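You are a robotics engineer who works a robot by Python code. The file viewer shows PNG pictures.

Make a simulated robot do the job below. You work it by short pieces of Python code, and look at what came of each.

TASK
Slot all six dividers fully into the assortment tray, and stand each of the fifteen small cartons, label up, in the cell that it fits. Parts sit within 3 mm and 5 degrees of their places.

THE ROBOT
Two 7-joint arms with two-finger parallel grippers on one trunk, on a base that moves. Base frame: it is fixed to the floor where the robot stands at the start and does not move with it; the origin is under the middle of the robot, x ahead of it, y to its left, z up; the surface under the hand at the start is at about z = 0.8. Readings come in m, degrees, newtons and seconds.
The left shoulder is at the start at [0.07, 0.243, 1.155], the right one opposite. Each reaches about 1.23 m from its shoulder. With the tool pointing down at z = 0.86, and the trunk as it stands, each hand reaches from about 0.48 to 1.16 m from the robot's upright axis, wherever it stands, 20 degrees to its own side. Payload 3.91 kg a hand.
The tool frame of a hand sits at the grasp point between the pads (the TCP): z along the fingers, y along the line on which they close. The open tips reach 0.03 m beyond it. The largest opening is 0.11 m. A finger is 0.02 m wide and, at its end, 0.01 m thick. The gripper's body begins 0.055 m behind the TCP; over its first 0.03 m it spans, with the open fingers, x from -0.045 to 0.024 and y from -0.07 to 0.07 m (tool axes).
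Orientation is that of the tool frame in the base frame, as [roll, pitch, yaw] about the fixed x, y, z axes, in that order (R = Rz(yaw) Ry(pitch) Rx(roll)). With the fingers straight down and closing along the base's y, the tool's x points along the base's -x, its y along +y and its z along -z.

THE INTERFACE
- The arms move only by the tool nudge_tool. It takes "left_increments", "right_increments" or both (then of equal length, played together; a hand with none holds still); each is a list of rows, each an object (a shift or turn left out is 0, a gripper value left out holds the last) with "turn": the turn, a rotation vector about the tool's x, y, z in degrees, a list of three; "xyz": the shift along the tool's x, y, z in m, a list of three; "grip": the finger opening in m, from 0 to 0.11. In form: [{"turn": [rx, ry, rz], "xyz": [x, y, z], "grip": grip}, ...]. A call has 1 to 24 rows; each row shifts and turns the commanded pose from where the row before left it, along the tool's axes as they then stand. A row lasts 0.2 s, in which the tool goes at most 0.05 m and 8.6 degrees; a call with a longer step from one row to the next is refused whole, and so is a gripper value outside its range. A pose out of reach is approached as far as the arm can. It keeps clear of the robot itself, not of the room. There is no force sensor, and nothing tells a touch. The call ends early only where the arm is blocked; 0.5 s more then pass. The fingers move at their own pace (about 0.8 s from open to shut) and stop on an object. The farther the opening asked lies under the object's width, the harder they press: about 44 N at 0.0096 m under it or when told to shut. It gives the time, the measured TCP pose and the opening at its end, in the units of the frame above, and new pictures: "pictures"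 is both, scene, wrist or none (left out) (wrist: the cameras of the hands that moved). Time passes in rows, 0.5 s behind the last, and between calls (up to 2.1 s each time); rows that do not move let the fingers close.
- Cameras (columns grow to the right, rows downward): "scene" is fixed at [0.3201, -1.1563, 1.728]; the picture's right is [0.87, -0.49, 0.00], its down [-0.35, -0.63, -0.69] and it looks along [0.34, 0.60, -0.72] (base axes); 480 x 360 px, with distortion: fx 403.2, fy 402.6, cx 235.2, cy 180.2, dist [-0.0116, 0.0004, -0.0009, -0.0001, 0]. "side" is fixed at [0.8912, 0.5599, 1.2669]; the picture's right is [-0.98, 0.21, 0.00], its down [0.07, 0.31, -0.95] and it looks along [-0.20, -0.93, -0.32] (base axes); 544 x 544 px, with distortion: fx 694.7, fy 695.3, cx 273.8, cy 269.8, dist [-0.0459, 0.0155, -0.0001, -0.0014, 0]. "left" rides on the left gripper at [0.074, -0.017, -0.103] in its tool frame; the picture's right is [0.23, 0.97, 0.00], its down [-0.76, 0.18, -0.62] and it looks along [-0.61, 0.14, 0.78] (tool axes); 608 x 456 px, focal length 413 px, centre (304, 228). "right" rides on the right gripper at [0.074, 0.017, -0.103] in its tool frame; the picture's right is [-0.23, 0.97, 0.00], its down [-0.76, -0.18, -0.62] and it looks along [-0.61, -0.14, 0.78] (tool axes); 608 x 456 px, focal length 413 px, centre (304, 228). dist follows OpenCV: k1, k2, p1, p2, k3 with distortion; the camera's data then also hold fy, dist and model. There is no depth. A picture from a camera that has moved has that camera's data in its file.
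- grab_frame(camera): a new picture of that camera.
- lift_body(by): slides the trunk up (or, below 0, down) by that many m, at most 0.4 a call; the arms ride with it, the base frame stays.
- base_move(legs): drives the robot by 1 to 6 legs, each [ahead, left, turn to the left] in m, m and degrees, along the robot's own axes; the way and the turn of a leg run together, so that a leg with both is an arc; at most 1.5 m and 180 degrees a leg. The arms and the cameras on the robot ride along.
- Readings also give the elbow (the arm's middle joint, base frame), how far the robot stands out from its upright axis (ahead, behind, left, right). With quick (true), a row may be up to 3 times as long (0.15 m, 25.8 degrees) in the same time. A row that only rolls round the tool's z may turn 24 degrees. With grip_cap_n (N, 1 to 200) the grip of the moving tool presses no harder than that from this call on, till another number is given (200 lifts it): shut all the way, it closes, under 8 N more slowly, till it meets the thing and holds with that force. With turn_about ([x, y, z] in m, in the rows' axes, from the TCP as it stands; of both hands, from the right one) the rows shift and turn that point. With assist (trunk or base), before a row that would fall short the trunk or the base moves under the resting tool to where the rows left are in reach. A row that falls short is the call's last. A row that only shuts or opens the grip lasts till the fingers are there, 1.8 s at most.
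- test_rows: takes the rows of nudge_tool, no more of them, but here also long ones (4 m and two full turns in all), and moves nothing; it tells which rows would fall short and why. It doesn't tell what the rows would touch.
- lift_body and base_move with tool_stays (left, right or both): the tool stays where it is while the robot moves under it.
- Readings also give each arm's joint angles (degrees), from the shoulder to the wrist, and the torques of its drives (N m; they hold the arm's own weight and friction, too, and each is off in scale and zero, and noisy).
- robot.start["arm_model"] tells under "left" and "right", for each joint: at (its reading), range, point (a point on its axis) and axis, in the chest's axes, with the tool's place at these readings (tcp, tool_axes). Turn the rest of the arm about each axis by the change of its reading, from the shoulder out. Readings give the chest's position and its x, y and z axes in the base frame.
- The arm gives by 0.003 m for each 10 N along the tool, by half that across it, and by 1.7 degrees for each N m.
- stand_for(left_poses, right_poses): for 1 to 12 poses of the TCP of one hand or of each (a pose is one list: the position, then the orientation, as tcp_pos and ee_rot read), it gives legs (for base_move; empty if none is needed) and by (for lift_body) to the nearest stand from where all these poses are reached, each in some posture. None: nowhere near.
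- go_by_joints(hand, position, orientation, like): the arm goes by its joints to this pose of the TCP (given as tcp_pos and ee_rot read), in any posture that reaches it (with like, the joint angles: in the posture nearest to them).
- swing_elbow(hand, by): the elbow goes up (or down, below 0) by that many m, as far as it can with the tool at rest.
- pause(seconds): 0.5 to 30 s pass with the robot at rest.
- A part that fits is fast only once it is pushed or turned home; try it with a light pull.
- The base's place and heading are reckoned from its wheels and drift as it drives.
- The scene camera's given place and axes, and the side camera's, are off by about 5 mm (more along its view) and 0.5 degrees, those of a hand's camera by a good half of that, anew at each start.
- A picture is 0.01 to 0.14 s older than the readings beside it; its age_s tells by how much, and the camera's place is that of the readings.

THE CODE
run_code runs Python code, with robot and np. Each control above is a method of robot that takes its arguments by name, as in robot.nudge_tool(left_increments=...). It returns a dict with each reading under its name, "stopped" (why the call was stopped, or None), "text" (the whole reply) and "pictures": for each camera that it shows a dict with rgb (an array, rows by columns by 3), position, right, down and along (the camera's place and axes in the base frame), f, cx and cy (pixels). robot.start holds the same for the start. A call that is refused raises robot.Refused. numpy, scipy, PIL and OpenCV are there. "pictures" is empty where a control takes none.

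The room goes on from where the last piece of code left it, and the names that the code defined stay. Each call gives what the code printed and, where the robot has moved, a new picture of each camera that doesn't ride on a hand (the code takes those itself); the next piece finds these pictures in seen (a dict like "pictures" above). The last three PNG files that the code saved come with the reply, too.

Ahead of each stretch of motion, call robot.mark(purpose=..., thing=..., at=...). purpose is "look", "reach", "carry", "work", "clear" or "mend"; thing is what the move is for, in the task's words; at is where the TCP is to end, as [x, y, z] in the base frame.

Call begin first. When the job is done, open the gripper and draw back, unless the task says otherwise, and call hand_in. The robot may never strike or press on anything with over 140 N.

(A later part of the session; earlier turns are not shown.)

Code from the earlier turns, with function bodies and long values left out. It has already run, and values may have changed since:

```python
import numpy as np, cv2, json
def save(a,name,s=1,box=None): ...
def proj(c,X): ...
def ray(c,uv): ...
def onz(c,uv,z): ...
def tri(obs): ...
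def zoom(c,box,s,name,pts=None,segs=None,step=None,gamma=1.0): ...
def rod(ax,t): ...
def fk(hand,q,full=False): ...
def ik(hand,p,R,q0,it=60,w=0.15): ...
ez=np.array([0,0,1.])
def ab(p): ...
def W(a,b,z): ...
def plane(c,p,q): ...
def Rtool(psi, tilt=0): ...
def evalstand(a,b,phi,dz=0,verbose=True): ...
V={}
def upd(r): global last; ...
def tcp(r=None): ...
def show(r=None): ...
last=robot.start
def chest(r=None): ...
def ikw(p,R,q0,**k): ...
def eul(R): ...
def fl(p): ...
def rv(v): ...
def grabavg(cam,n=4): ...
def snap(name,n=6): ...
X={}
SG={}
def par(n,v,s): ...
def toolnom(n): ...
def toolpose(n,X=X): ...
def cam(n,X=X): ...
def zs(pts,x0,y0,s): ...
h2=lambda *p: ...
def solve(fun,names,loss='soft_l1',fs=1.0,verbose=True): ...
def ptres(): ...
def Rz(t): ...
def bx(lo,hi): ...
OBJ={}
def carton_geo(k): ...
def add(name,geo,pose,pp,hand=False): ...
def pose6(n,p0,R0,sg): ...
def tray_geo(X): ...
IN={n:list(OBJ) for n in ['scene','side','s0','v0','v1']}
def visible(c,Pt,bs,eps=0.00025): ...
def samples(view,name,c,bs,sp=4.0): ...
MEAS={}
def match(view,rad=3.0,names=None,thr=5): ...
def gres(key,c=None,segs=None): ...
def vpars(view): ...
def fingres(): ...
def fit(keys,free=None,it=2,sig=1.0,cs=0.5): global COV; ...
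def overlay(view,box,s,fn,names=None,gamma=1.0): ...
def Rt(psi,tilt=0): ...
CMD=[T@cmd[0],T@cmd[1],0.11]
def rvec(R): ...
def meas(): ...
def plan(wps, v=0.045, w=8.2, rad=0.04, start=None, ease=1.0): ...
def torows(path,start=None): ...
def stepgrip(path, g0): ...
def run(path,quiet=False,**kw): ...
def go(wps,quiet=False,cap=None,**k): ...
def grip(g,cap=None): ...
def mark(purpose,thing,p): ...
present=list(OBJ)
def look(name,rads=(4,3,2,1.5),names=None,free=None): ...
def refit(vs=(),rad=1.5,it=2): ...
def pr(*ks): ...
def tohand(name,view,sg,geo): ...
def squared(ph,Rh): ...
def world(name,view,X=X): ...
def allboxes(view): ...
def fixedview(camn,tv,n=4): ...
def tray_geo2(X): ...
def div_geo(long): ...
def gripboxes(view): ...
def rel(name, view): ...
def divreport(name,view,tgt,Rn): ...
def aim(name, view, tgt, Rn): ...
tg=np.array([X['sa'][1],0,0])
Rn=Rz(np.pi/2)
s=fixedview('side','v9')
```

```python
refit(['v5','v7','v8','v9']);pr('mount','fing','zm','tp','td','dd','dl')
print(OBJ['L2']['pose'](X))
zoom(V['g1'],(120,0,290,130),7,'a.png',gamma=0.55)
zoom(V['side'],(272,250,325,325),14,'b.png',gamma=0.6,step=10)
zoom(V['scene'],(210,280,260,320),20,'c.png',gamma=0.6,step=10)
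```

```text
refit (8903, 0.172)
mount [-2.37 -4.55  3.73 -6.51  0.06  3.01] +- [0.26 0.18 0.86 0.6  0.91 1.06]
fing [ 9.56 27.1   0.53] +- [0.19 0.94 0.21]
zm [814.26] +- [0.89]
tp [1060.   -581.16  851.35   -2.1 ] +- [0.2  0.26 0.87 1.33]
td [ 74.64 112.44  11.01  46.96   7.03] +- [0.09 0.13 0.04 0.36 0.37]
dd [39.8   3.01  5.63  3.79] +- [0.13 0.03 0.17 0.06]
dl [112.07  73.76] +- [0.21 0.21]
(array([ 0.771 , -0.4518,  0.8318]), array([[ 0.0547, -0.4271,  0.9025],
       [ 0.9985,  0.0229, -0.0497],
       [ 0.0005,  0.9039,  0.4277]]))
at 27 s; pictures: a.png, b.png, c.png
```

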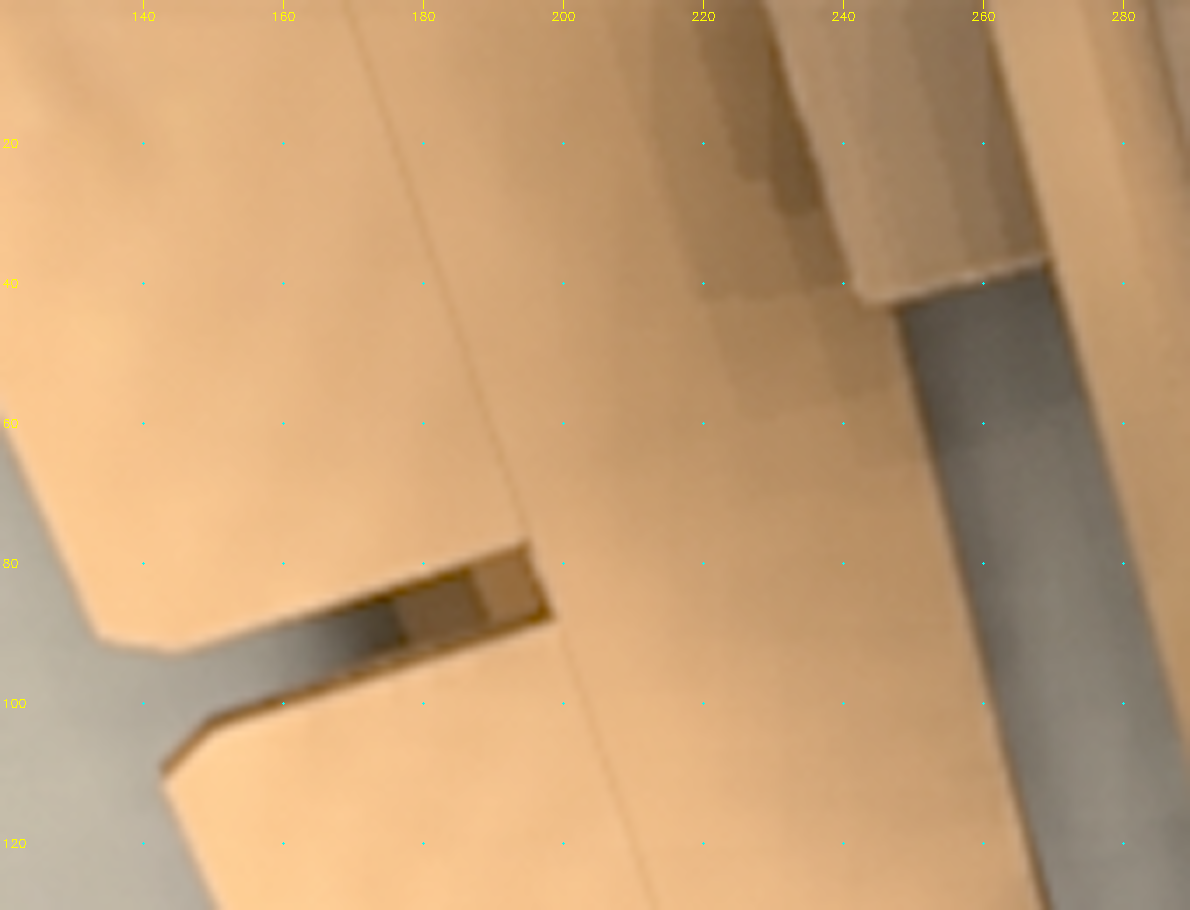

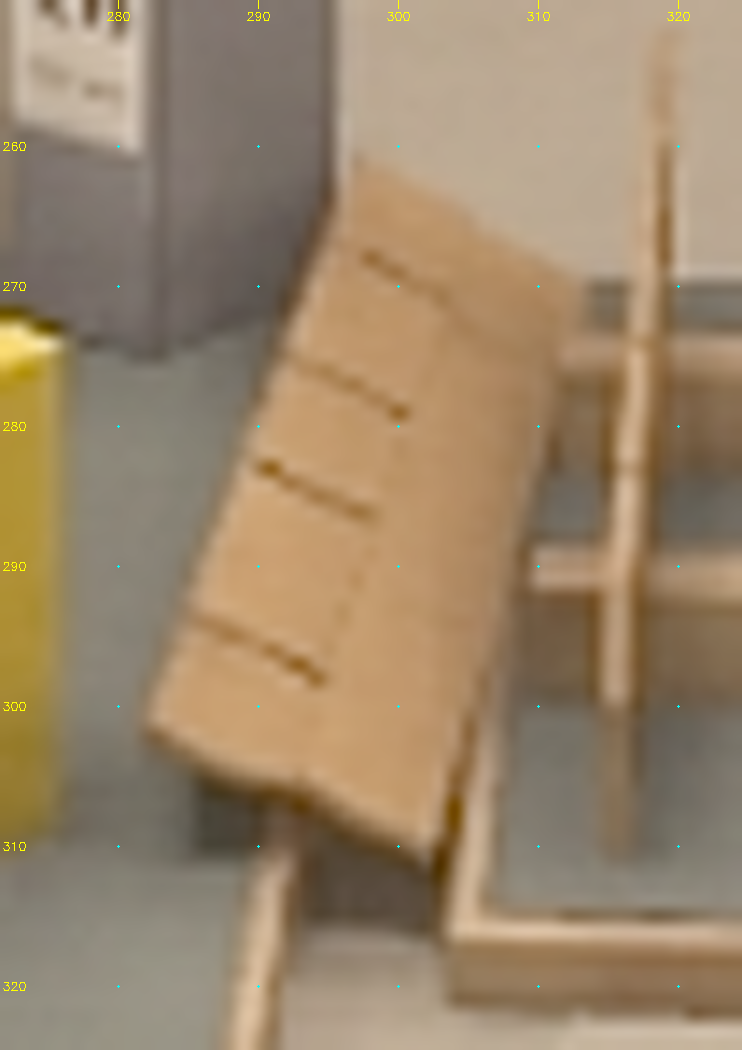

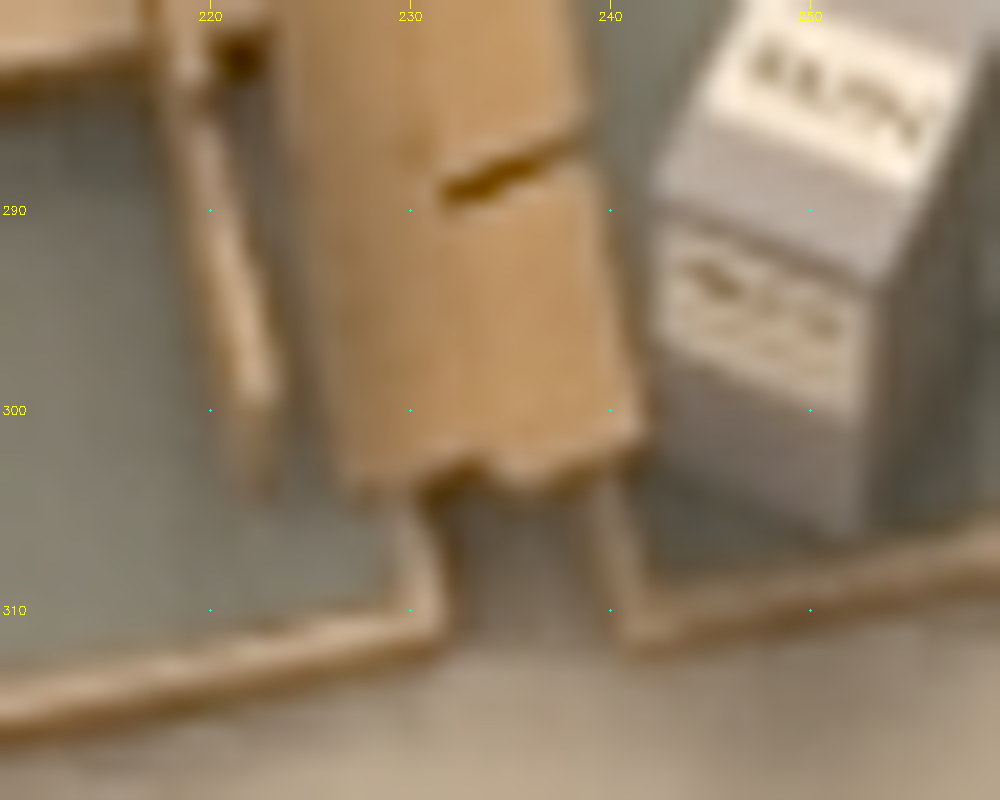

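```python
def intray(name,geo,tg,Rn,sg):
    par('q_'+name,np.zeros(6),sg);tg=np.array(tg,float)
    def pose(X):
        tp,tR=OBJ['tray']['pose'](X);d=X['q_'+name];return tp+tR@(tg+d[:3]),tR@rv(d[3:])@Rn
    add(name,geo,pose,['q_'+name,'tp'])
ds=[.0005,.0005,.001,.01,.01,.003]
intray('L1t',div_geo(True),tg,Rn,ds);present.remove('L1h');present.append('L1t')
pL,RL=OBJ['L2']['pose'](X);xd=RL[:,0]*[1,1,0];xd/=np.linalg.norm(xd);hd=np.cross(xd,ez)
Pv=pL-0.0398*RL[:,2]-0.052*RL[:,0]
sl=np.radians(60);u60=hd*np.cos(sl)+ez*np.sin(sl);n60=hd*np.sin(sl)-ez*np.cos(sl)
Rg=np.stack([xd,np.cross(-u60,xd),-u60],1)
G=lambda s,n:Pv+u60*s+n60*n
print(Pv,G(0.0505,0.017),G(0.09,0.017),np.linalg.det(Rg))
p0=CMD[0].copy()
path=plan([dict(p=p0+[0,0,0.075],r=0.03),dict(p=[0.98,-0.555,0.945],r=0.05),dict(p=G(0.14,0.017),R=Rg,r=0.03),dict(p=G(0.085,0.017),v=0.03)],start=[p0,CMD[1],0.02])
print(len(path),robot.test_rows(right_increments=torows(path))['text'])
mark('clear','long divider',p0+[0,0,0.075])
grip(0.02)
mark('reach','leaning long divider',G(0.0505,0.017))
run(path)
look('v10');pr('q_L2')
overlay('v10',(0,0,608,350),2.5,'a.png',gamma=1.0)
s=fixedview('side','v10');overlay(s,(220,150,350,330),5,'b.png',names=['L2'])
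```

```text
[ 0.7322 -0.5018  0.8148] [ 0.7721 -0.504   0.85  ] [ 0.7919 -0.5051  0.8842] 1.0
11 every row is in reach
t 27.8 stopped None abz [ 1.0866 -0.5859  0.856 ] psi 89.8 zaxis [ 0.0053  0.0052 -1.    ] open 0.0201 q [56.7, 63.7, -70.0, 59.5, 82.9, -73.0, 101.4] elbow [ 0.6  -0.64  1.2 ]
   tq [39.26, 18.06, 11.12, 2.21, 0.26, -0.64, -0.21]
t 30.3 stopped None abz [ 0.7904 -0.506   0.8807] psi 87.0 zaxis [-0.5037  0.0294 -0.8634] open 0.0201 q [48.7, 81.0, -75.0, 97.6, 97.7, -89.5, 124.0] elbow [ 0.49 -0.74  1.27]
   rows 11 err mm [ 1.  -1.1  0.8] deg [0.22 0.29 0.14] tq [24.58, 22.43, 12.77, 2.21, 0.44, -0.89, -0.15]
v10 (380, 0.699) dpose [ 0.11  0.43  0.41 -0.35  1.18  1.06]
q_L2 [ 2.77 -0.77 -2.22  8.13 20.72 -0.74] +- [0.]
at 30 s; pictures: scene, side, a.png, b.png
```

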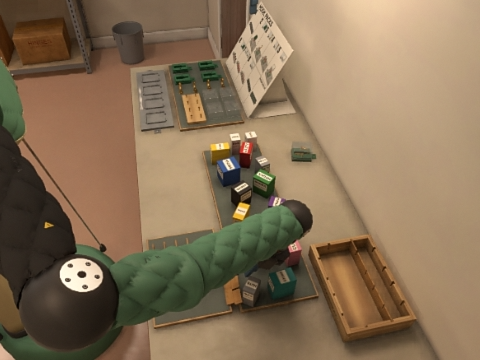

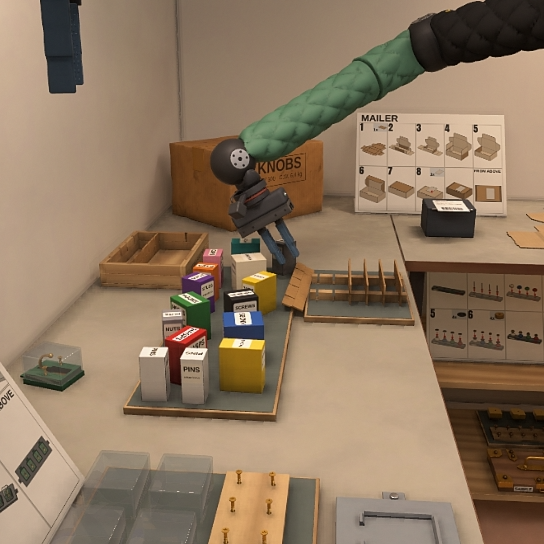

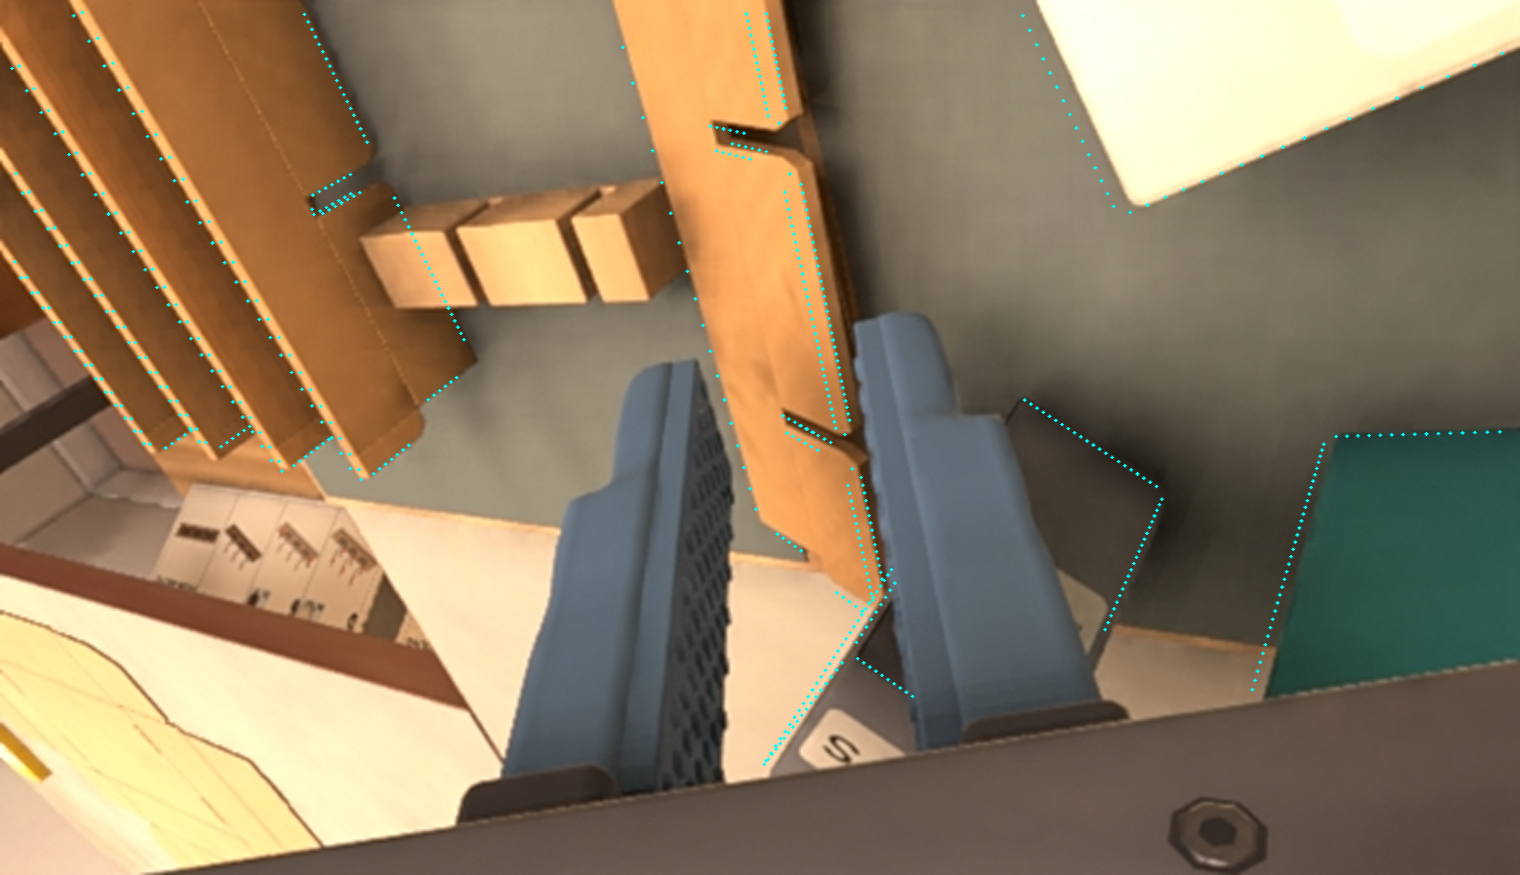

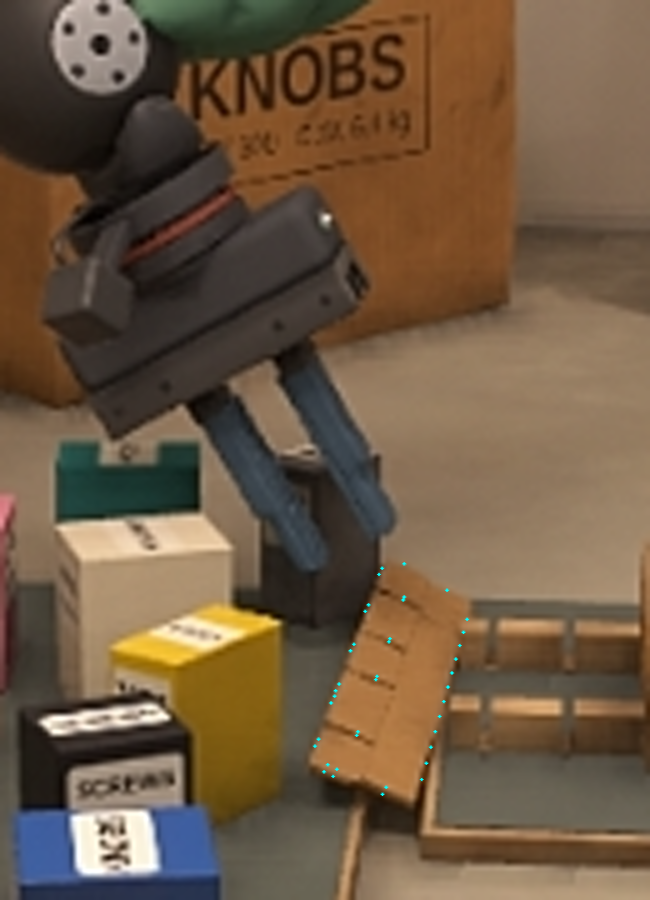

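```python
SG['v_v10'][:3]=0.004
X['v_v10'][:]=0;X['v_v10'][0]=0.0016
for rad in (8,6,4,3,2,1.5):
    match('v10',rad);r=fit([k for k in MEAS if k[0]=='v10'],free=['v_v10'],cs=max(.5,rad/3))
print(r);pr('v_v10')
SG['v_v10'][:3]=0.0005
refit(it=3);refit(['v10','v1','v2','g1']);pr('mount','fing','zm','tp','td','v_v10','v_v9','v_v4','v_v2')
pL,RL=OBJ['L2']['pose'](X);print(pL,RL)
overlay('v10',(0,0,608,350),2.5,'a.png',gamma=1.0)
pt,Rt_=toolpose('v10');print('tool-cmd',(pt-CMD[0])*1000)
```

```text
(409, 0.503)
v_v10 [-1.17 -0.04  0.36 -1.13  0.21  0.72] +- [0.07 0.08 0.15 0.81 0.69 0.48]
refit (9312, 0.177)
refit (9387, 0.177)
mount [-2.44 -4.57  4.75 -6.79 -0.27  3.47] +- [0.22 0.17 0.68 0.55 0.81 0.89]
fing [ 9.55 27.91  0.46] +- [0.19 0.81 0.2 ]
zm [813.37] +- [0.71]
tp [1059.98 -581.27  850.41   -2.65] +- [0.2  0.25 0.72 1.14]
td [ 74.63 112.41  11.    46.92   7.  ] +- [0.09 0.13 0.04 0.36 0.37]
v_v10 [-0.57  0.03  0.29 -0.44  0.34  0.42] +- [0.36 0.3  0.27 1.01 1.02 0.8 ]
v_v9 [-0.24  0.34 -0.41  0.59  0.12 -0.66] +- [0.19 0.19 0.19 1.08 0.92 0.71]
v_v4 [ 0.15  0.58 -0.27  0.86  0.35 -0.03] +- [0.2  0.2  0.19 0.89 0.94 0.64]
v_v2 [ 0.21 -0.34 -0.45 -0.22  0.3  -0.37] +- [0.25 0.26 0.22 0.97 0.82 0.64]
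[ 0.7713 -0.4518  0.8305] [[ 0.0553 -0.4113  0.9098]
 [ 0.9985  0.022  -0.0507]
 [ 0.0009  0.9113  0.4118]]
tool-cmd [ 0.1746 -0.6207  0.1877]
at 30 s; pictures: a.png
```

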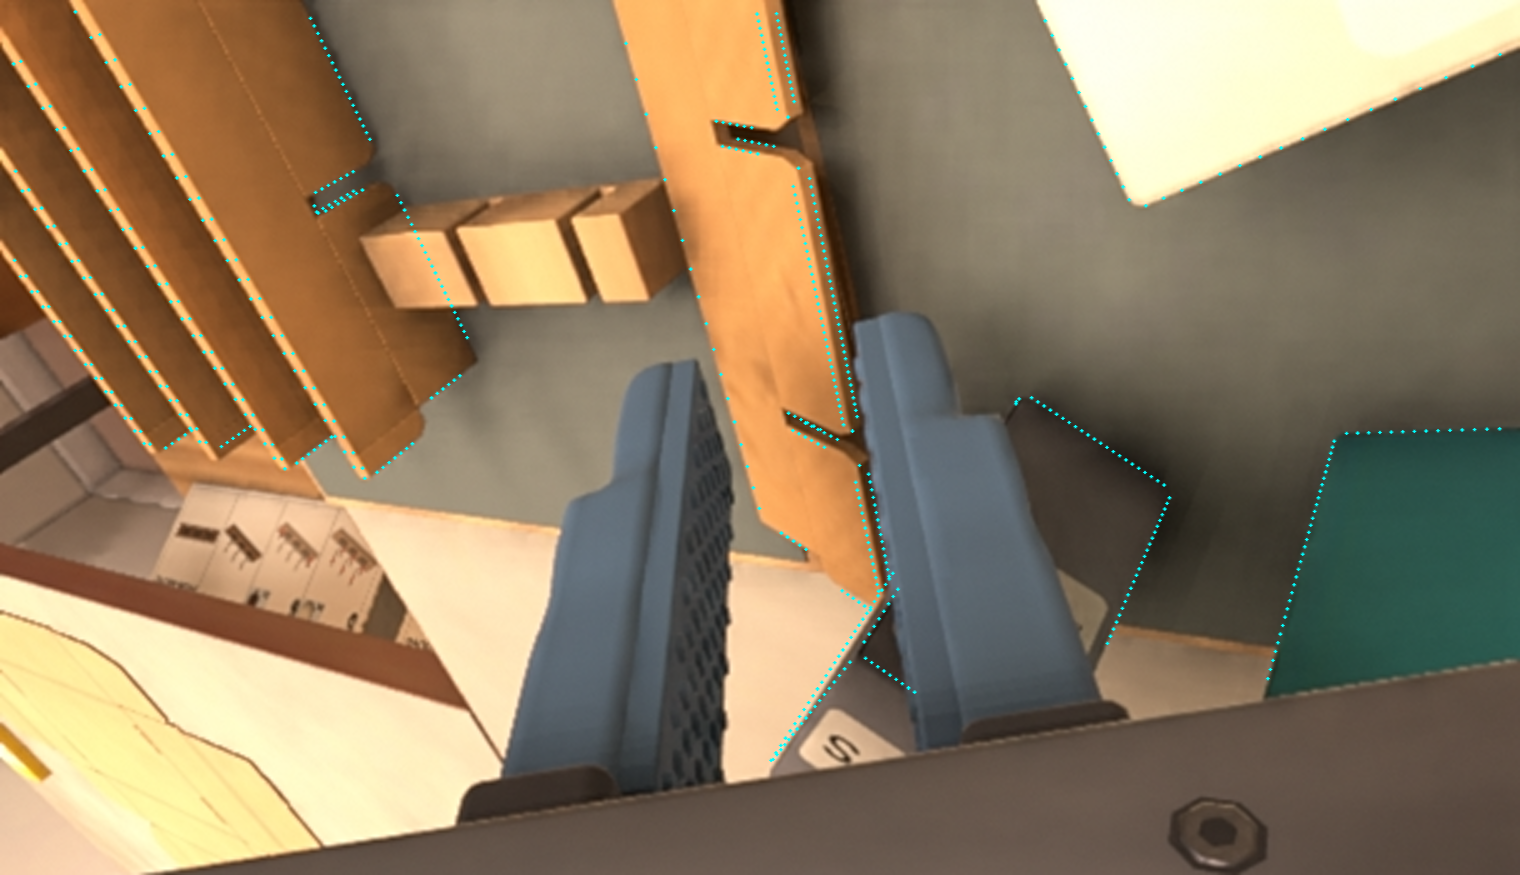

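```python
add('L2b',div_geo(True),*pose6('q_L2b',pL,RL,[.001,.001,.001,.003,.03,.005]))
present[present.index('L2')]='L2b';IN['v10']=list(present);IN['side_v10']=list(present);MEAS.pop(('v10','L2'))
for rad in (4,3,2,1.5):
    match('v10',rad);r=fit([k for k in MEAS if k[0]=='v10'],free=['v_v10','q_L2b','q_S1','q_S2','q_S3','q_S4'][:2],cs=max(.5,rad/3))
for k in MEAS:
    if k[0]=='v10': print(k,len(gres(k)),np.round(np.median(np.abs(gres(k))),2))
pr('q_L2b','v_v10');print(OBJ['L2b']['pose'](X))
overlay('v10',(230,0,400,260),5,'a.png',gamma=1.0)
```

```text
('v10', 'cream') 31 0.08
('v10', 'teal') 42 0.35
('v10', 'gray2') 70 0.3
('v10', 'L2b') 150 0.18
('v10', 'S1') 31 0.31
('v10', 'S2') 35 0.42
('v10', 'S3') 53 0.38
('v10', 'S4') 98 0.43
q_L2b [ 0.1  -0.45 -1.71  0.81 36.62 -2.48] +- [0.27 0.16 0.42 2.38 4.53 2.26]
v_v10 [-0.54  0.08  0.37 -0.08  0.13  0.52] +- [0.06 0.08 0.14 0.86 0.66 0.45]
(array([ 0.7714, -0.4522,  0.8288]), array([[ 0.0577, -0.3776,  0.9242],
       [ 0.9983,  0.0222, -0.0533],
       [-0.0004,  0.9257,  0.3782]]))
at 30 s; pictures: a.png
```

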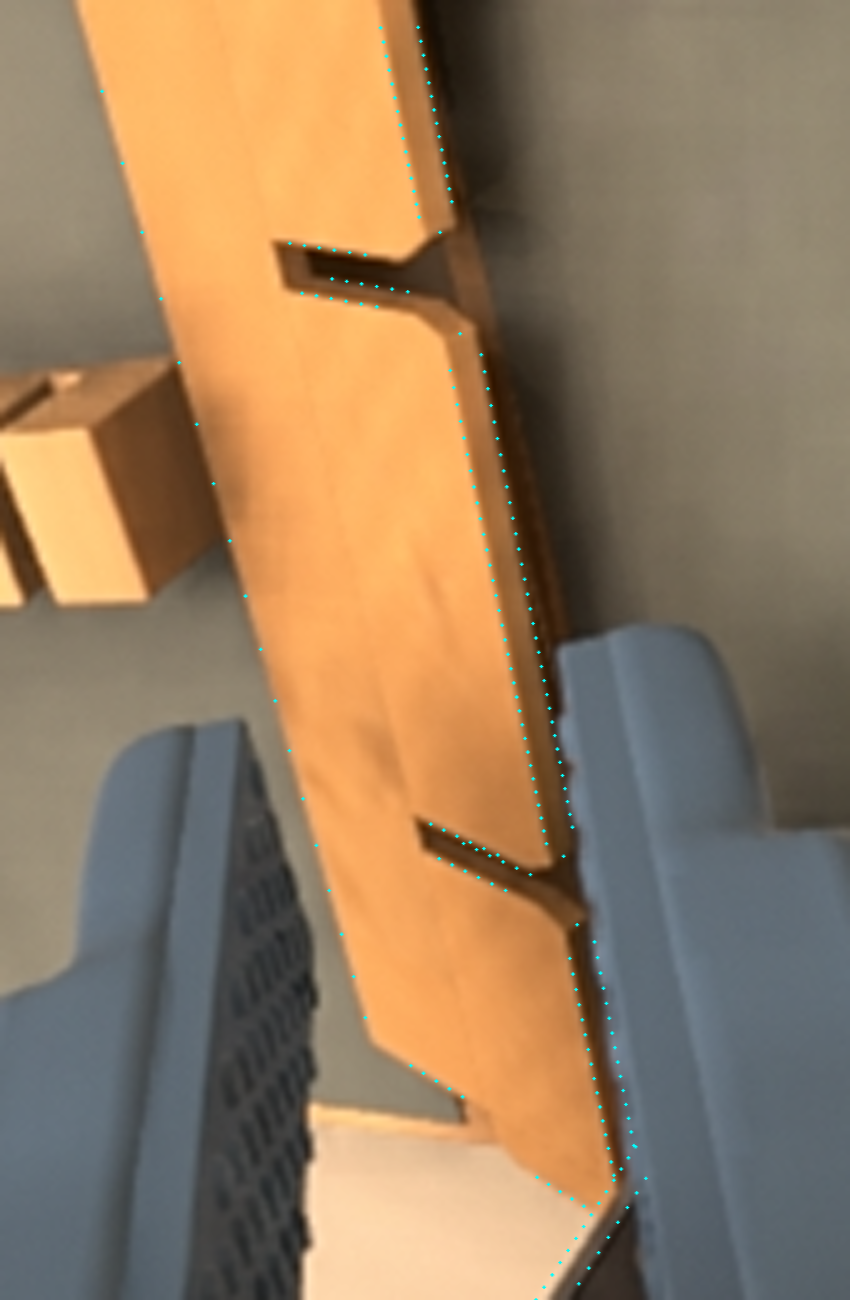

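```python
pL,RL=OBJ['L2b']['pose'](X);Pv=pL-0.0398*RL[:,2]-0.042*RL[:,0]
pt,Rt_=toolpose('v10');bias=pt-CMD[0];print(bias,Pv)
go([dict(p=G(0.068,0.018)-bias,v=0.015,r=0.01),dict(p=G(0.048,0.018)-bias,v=0.012)])
look('v11',free=['q_L2b'][:0],names=['cream','teal','gray2','S4','S3'])
pL,RL=OBJ['L2b']['pose'](X)
add('L2c',div_geo(True),*pose6('q_L2c',pL,RL,[.001,.001,.001,.003,.03,.005]));present[present.index('L2b')]='L2c';IN['v11']=list(present)
for rad in (4,3,2,1.5):
    match('v11',rad);r=fit([k for k in MEAS if k[0]=='v11'],free=['v_v11','q_L2c'],cs=max(.5,rad/3))
print(r);pr('q_L2c');pt,Rt_=toolpose('v11');print('tool s,n',(pt-Pv)@u60,(pt-Pv)@n60, 'edge in tool',Rt_.T@(OBJ['L2c']['pose'](X)[0]-pt))
overlay('v11',(0,0,608,350),2.5,'a.png',gamma=1.0)
s=fixedview('side','v11');overlay(s,(220,170,350,330),6,'b.png',names=['L2c'])
```

```text
[ 0.0002 -0.0006  0.0003] [ 0.7321 -0.492   0.8138]
t 31.6 stopped None abz [ 0.7718 -0.4933  0.848 ] psi 87.0 zaxis [-0.5022  0.0293 -0.8643] open 0.0203 q [46.3, 80.1, -75.9, 98.4, 96.6, -86.1, 125.1] elbow [ 0.49 -0.74  1.26]
   rows 5 err mm [0.4 0.4 1.9] deg [0.21 0.19 0.14] tq [22.75, 23.23, 10.26, 3.97, 0.72, -0.89, -0.18]
v11 (207, 0.373) dpose [ 0.22 -0.52  0.44  0.6  -0.91 -0.21]
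(431, 0.28)
q_L2c [-0.17 -0.4  -0.48  0.17  8.35 -0.49] +- [0.27 0.23 0.41 2.25 3.99 2.09]
tool s,n 0.049212793454826646 0.017034729428631223 edge in tool [0.0414 0.0078 0.0183]
at 32 s; pictures: scene, side, a.png, b.png
```

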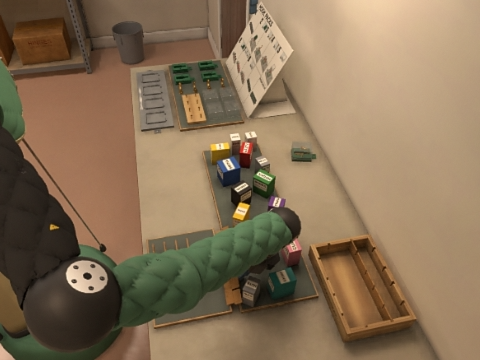

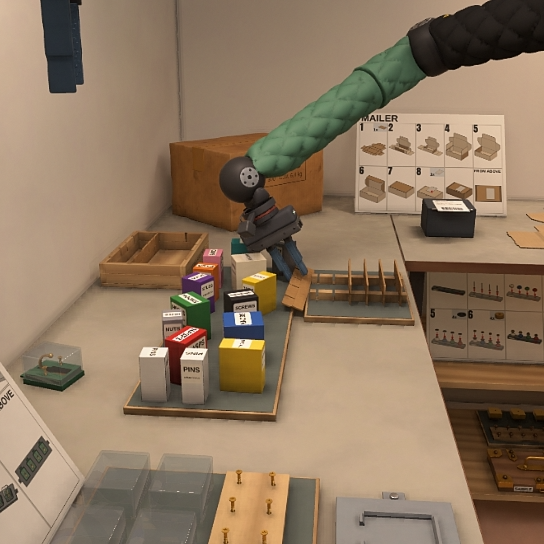

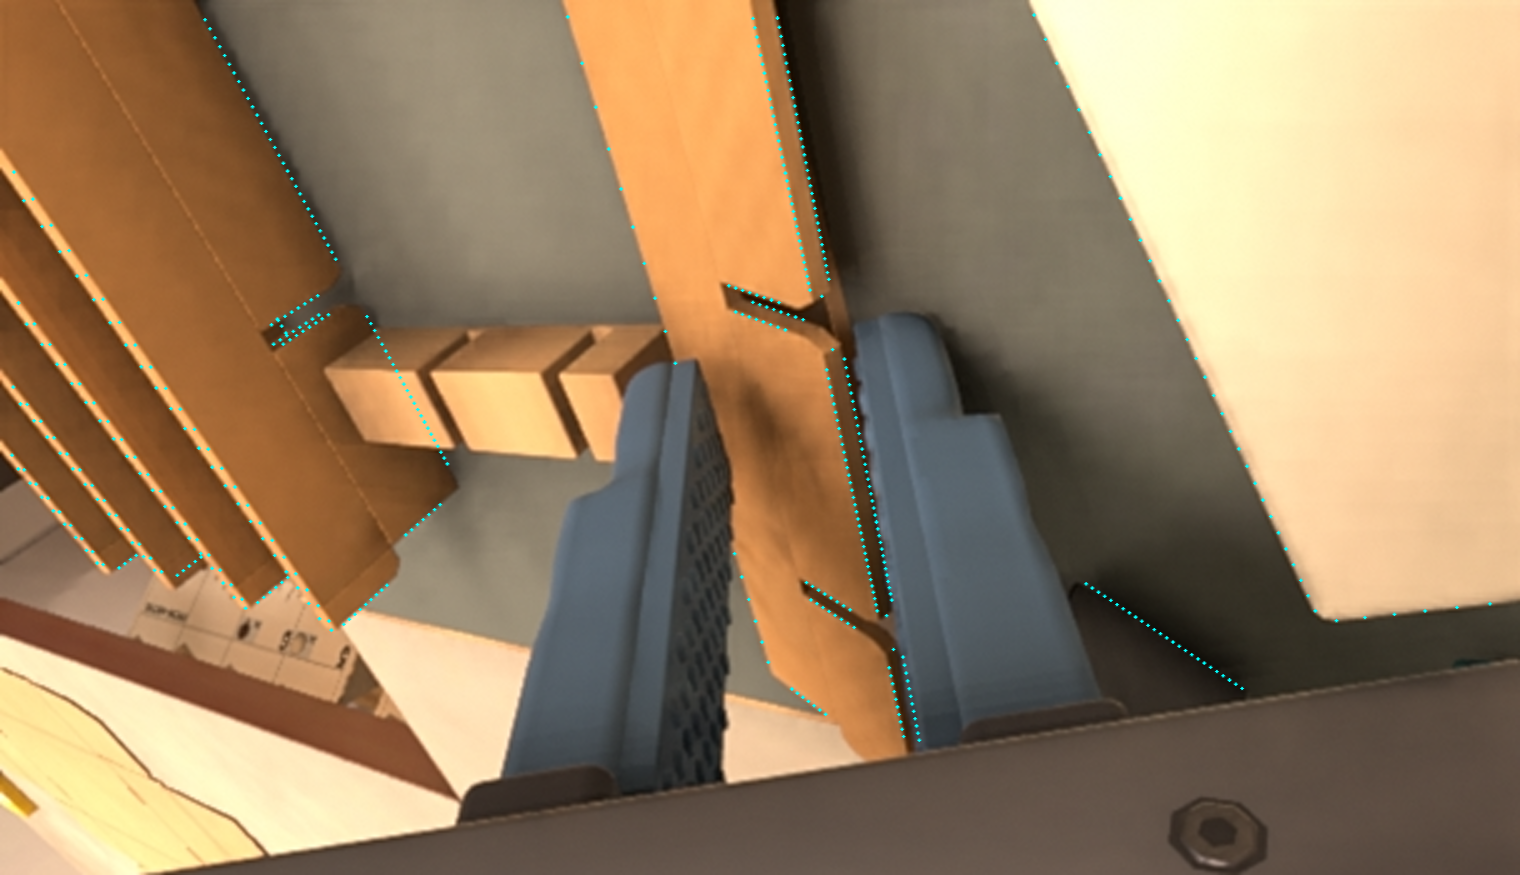

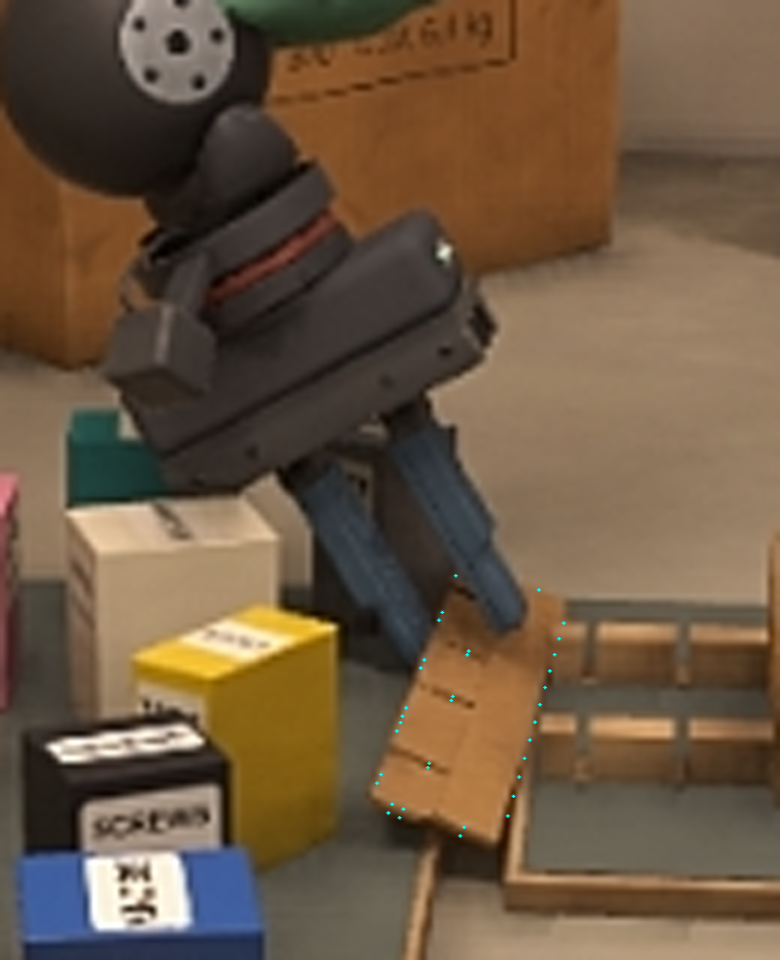

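```python
bias=pt-CMD[0]
mark('work','leaning long divider',G(0.053,0))
go([dict(p=G(0.052,0.0105)-bias,v=0.004,r=0.004),dict(p=G(0.0545,0.004)-bias,v=0.004,r=0.003),dict(p=G(0.0535,0.0)-bias,v=0.004)])
snap('v12');IN['v12']=[n for n in present if n!='L2c'];toolpose('v12')
for rad in (4,3,2,1.5):
    match('v12',rad);r=fit([k for k in MEAS if k[0]=='v12'],free=['v_v12'],cs=max(.5,rad/3))
th=np.radians(47);zz=hd*np.cos(th)+ez*np.sin(th)
add('L2d',div_geo(True),*pose6('q_L2d',Pv+0.0416*xd+0.0398*zz,np.stack([xd,np.cross(zz,xd),zz],1),[.003,.001,.003,.02,.1,.02]));present[present.index('L2c')]='L2d';IN['v12']=list(present)
overlay('v12',(0,0,608,350),2.5,'a.png',gamma=1.0)
s=fixedview('side','v12');overlay(s,(220,170,350,330),6,'b.png',names=['L2d'])
```

```text
t 33.3 stopped None abz [ 0.7591 -0.4933  0.8587] psi 87.0 zaxis [-0.5052  0.0295 -0.8625] open 0.0196 q [46.1, 81.7, -75.7, 100.9, 96.9, -86.0, 126.1] elbow [ 0.48 -0.74  1.27]
   rows 6 err mm [ 0.2 -0.3  0.4] deg [0.22 0.39 0.14] tq [23.13, 23.95, 11.55, 3.64, 0.42, -0.94, -0.15]
at 33 s; pictures: scene, side, a.png, b.png
```

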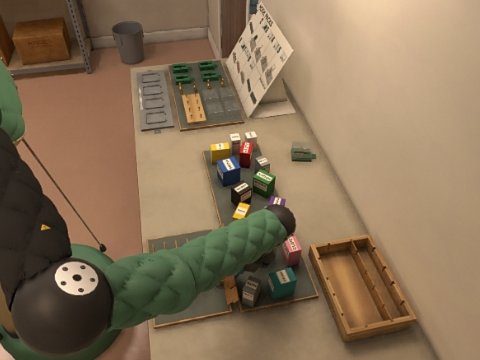

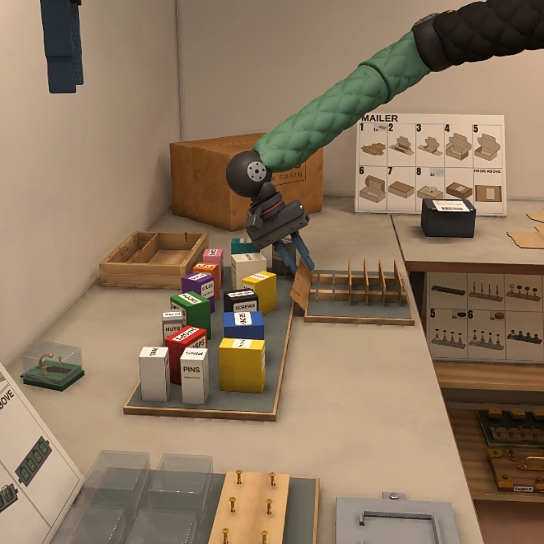

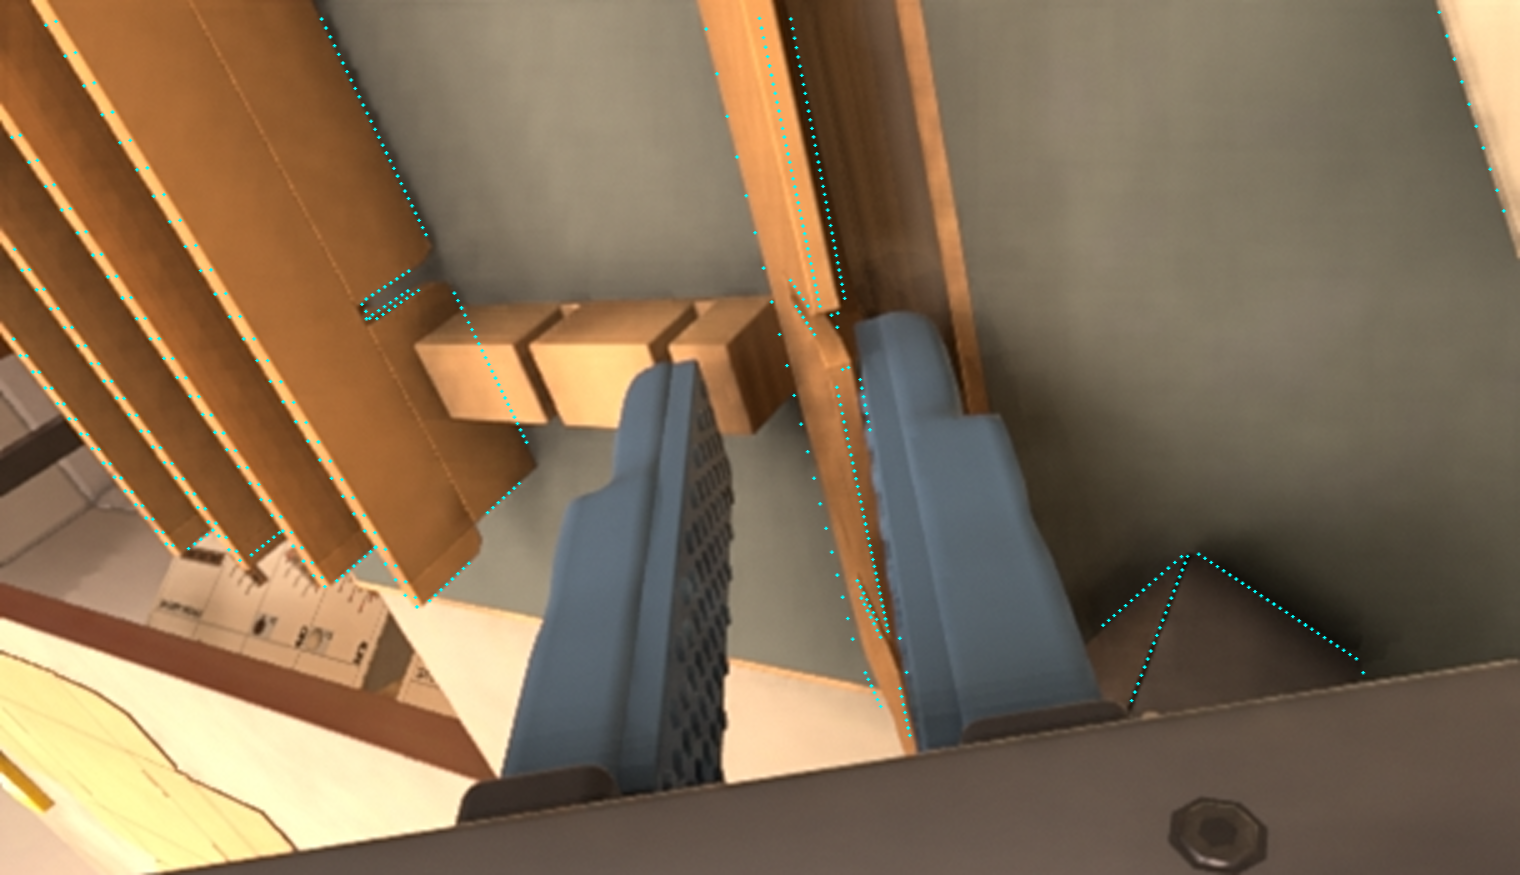

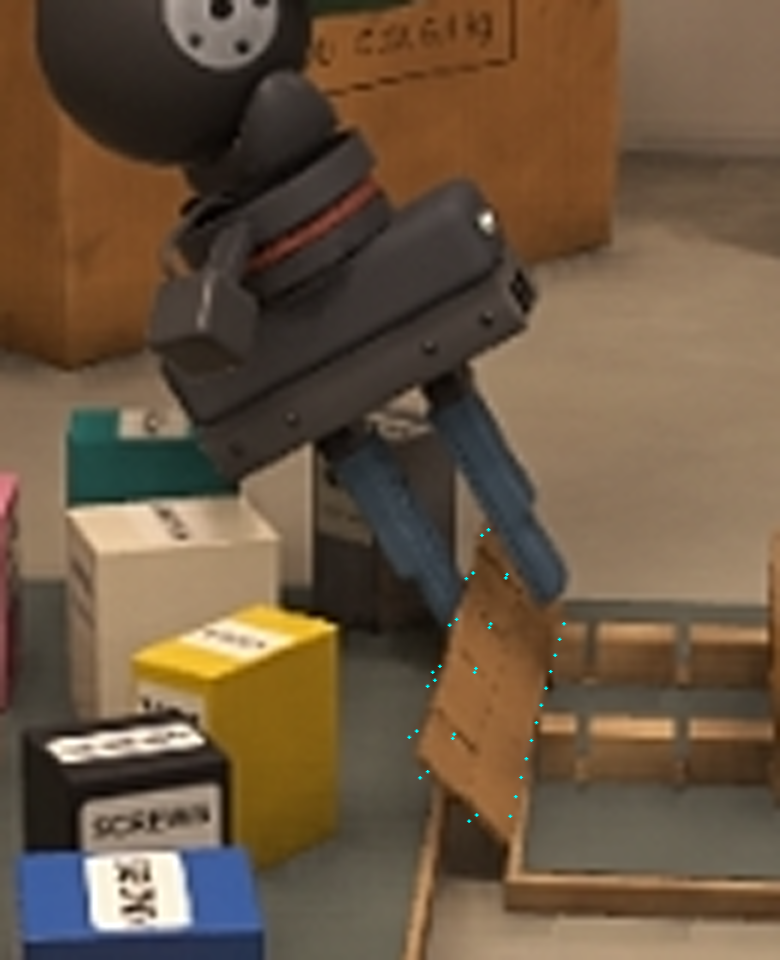

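```python
X['q_L2d'][5]=0.02;X['q_L2d'][3]=-0.02
for rad in (6,4,4,3,2,1.5):
    match('v12',rad,['L2d']);match('side_v12',min(rad,3),['L2d']);r=fit([('v12','L2d'),('side_v12','L2d')],free=['q_L2d'],cs=max(.5,rad/3))
print(r);pr('q_L2d');print(OBJ['L2d']['pose'](X));print(tohand('L2d','v12',0,0))
overlay('v12',(230,0,400,320),4,'a.png',gamma=1.0)
overlay('side_v12',(270,240,330,330),10,'b.png',names=['L2d'])
```

```text
(180, 0.312)
q_L2d [ -0.98   0.81   0.69  -2.37 -26.79  22.95] +- [0.26 0.23 0.41 3.95 3.37 2.94]
(array([ 0.7605, -0.4512,  0.8436]), array([[ 0.0318, -0.749 ,  0.6618],
       [ 0.9995,  0.0246, -0.0201],
       [-0.0012,  0.6621,  0.7494]]))
(array([0.0419, 0.0077, 0.0132]), array([[ 0.9998, -0.0114,  0.0186],
       [-0.0148, -0.9809,  0.1941],
       [ 0.016 , -0.1943, -0.9808]]))
at 33 s; pictures: a.png, b.png
```

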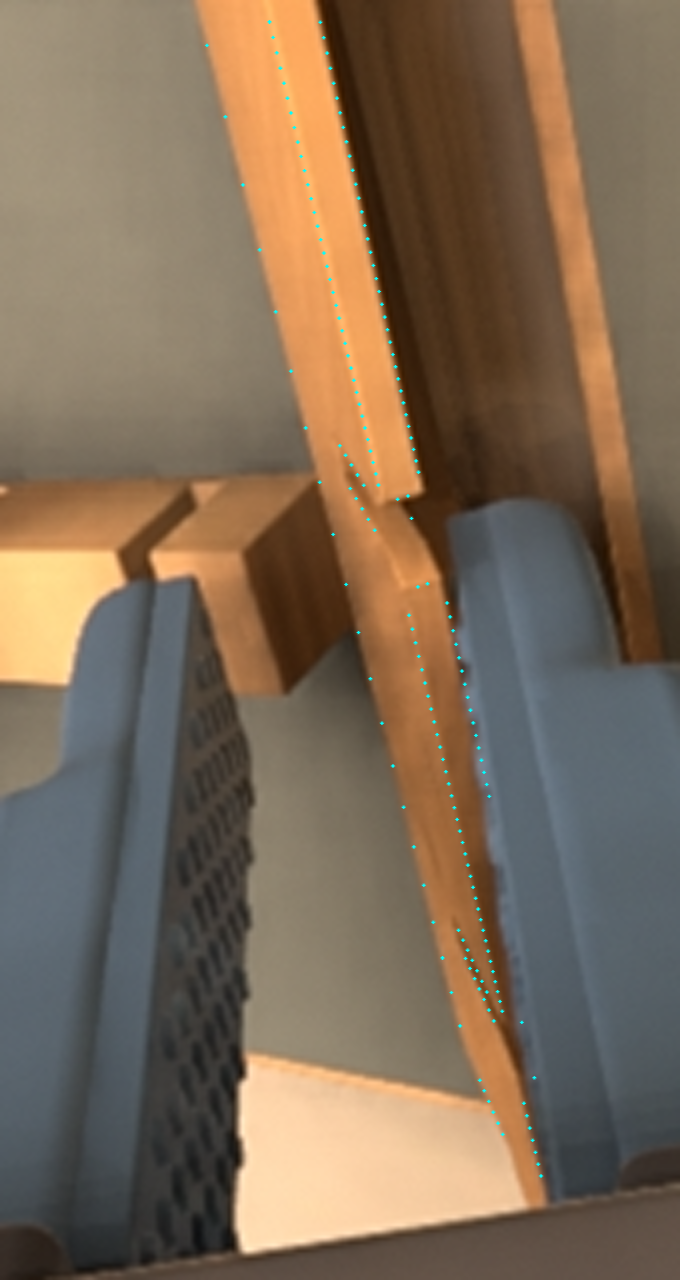

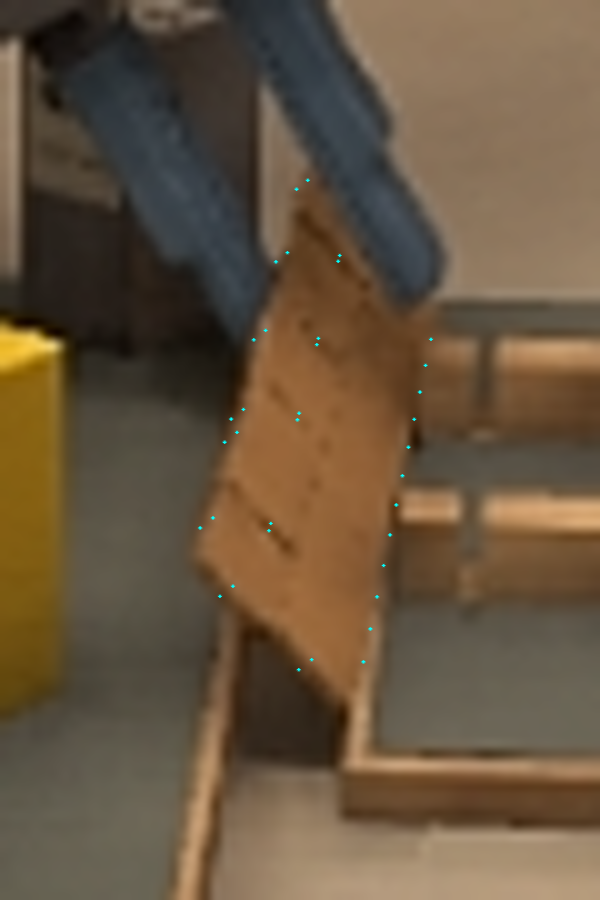

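```python
mark('reach','leaning long divider',G(0.0505,0))
go([dict(p=CMD[0]-0.003*u60+0.001*n60,v=0.004)],quiet=True)
grip(0.0)
snap('g2');save(V['g2']['rgb'],'c.png',2)
assert 0.001<last['right_opening']<0.004
mark('carry','long divider',[1.0236,-0.623,0.86])
p0=CMD[0].copy()
go([dict(p=p0+0.03*u60+[0,0,0.01],v=0.02,r=0.02),dict(p=[0.80,-0.505,0.955],R=Rt(90,12),r=0.03),dict(p=[0.94,-0.58,0.955],R=Rt(90),r=0.05),dict(p=[1.0236,-0.623,0.92],v=0.035)])
add('L2h',div_geo(True),*pose6('q_L2h',[0.0419,0,0.0105],np.diag([1.,-1,-1]),[.002,.0003,.003,.008,.03,.004]),hand=True)
present[present.index('L2d')]='L2h'
look('v13',rads=(6,4,3,2,1.5),free=['q_L2h']);pr('q_L2h')
tg=np.array([X['sa'][0],0,0]);divreport('L2h','v13',tg,Rn)
overlay('v13',(0,0,608,350),2.5,'a.png',gamma=1.2)
s=fixedview('side','v13');s2=fixedview('scene','v13');overlay(s2,(290,200,430,350),6,'b.png',names=['L2h'])
```

```text
t 35.1 stopped None abz [ 0.7584 -0.4928  0.8563] psi 87.4 zaxis [-0.5039  0.0244 -0.8634] open 0.0017 q [45.9, 81.6, -75.7, 100.9, 96.6, -85.9, 125.7] elbow [ 0.48 -0.74  1.27]
   tq [23.77, 23.55, 12.48, 2.89, 0.38, -0.38, 0.33]
t 37.9 stopped None abz [ 1.023  -0.6225  0.9201] psi 90.2 zaxis [-0.0017 -0.     -1.    ] open 0.0017 q [57.3, 74.7, -71.2, 73.1, 85.5, -74.8, 104.5] elbow [ 0.54 -0.71  1.25]
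   rows 12 err mm [-0.6  0.5  0.1] deg [-0.   0.1  0.2] tq [32.43, 20.59, 13.12, 1.57, 0.11, -0.38, -0.14]
v13 (478, 0.178) dpose [ 0.22 -0.92  0.4   0.23 -0.65 -1.72]
q_L2h [  0.73  -0.12  -0.14   1.48 -13.17   0.74] +- [ 0.71  0.17  1.47  3.11 20.3   2.55]
top centre off mm [ 0.34  1.11 59.52] bottom [ 0.23  0.65 59.52] rot deg [-0.67  0.16  0.2 ]
tool - cmd [0.59 0.29 0.23] [0.08 0.08 0.09]
at 38 s; pictures: scene, side, c.png, a.png, b.png
```

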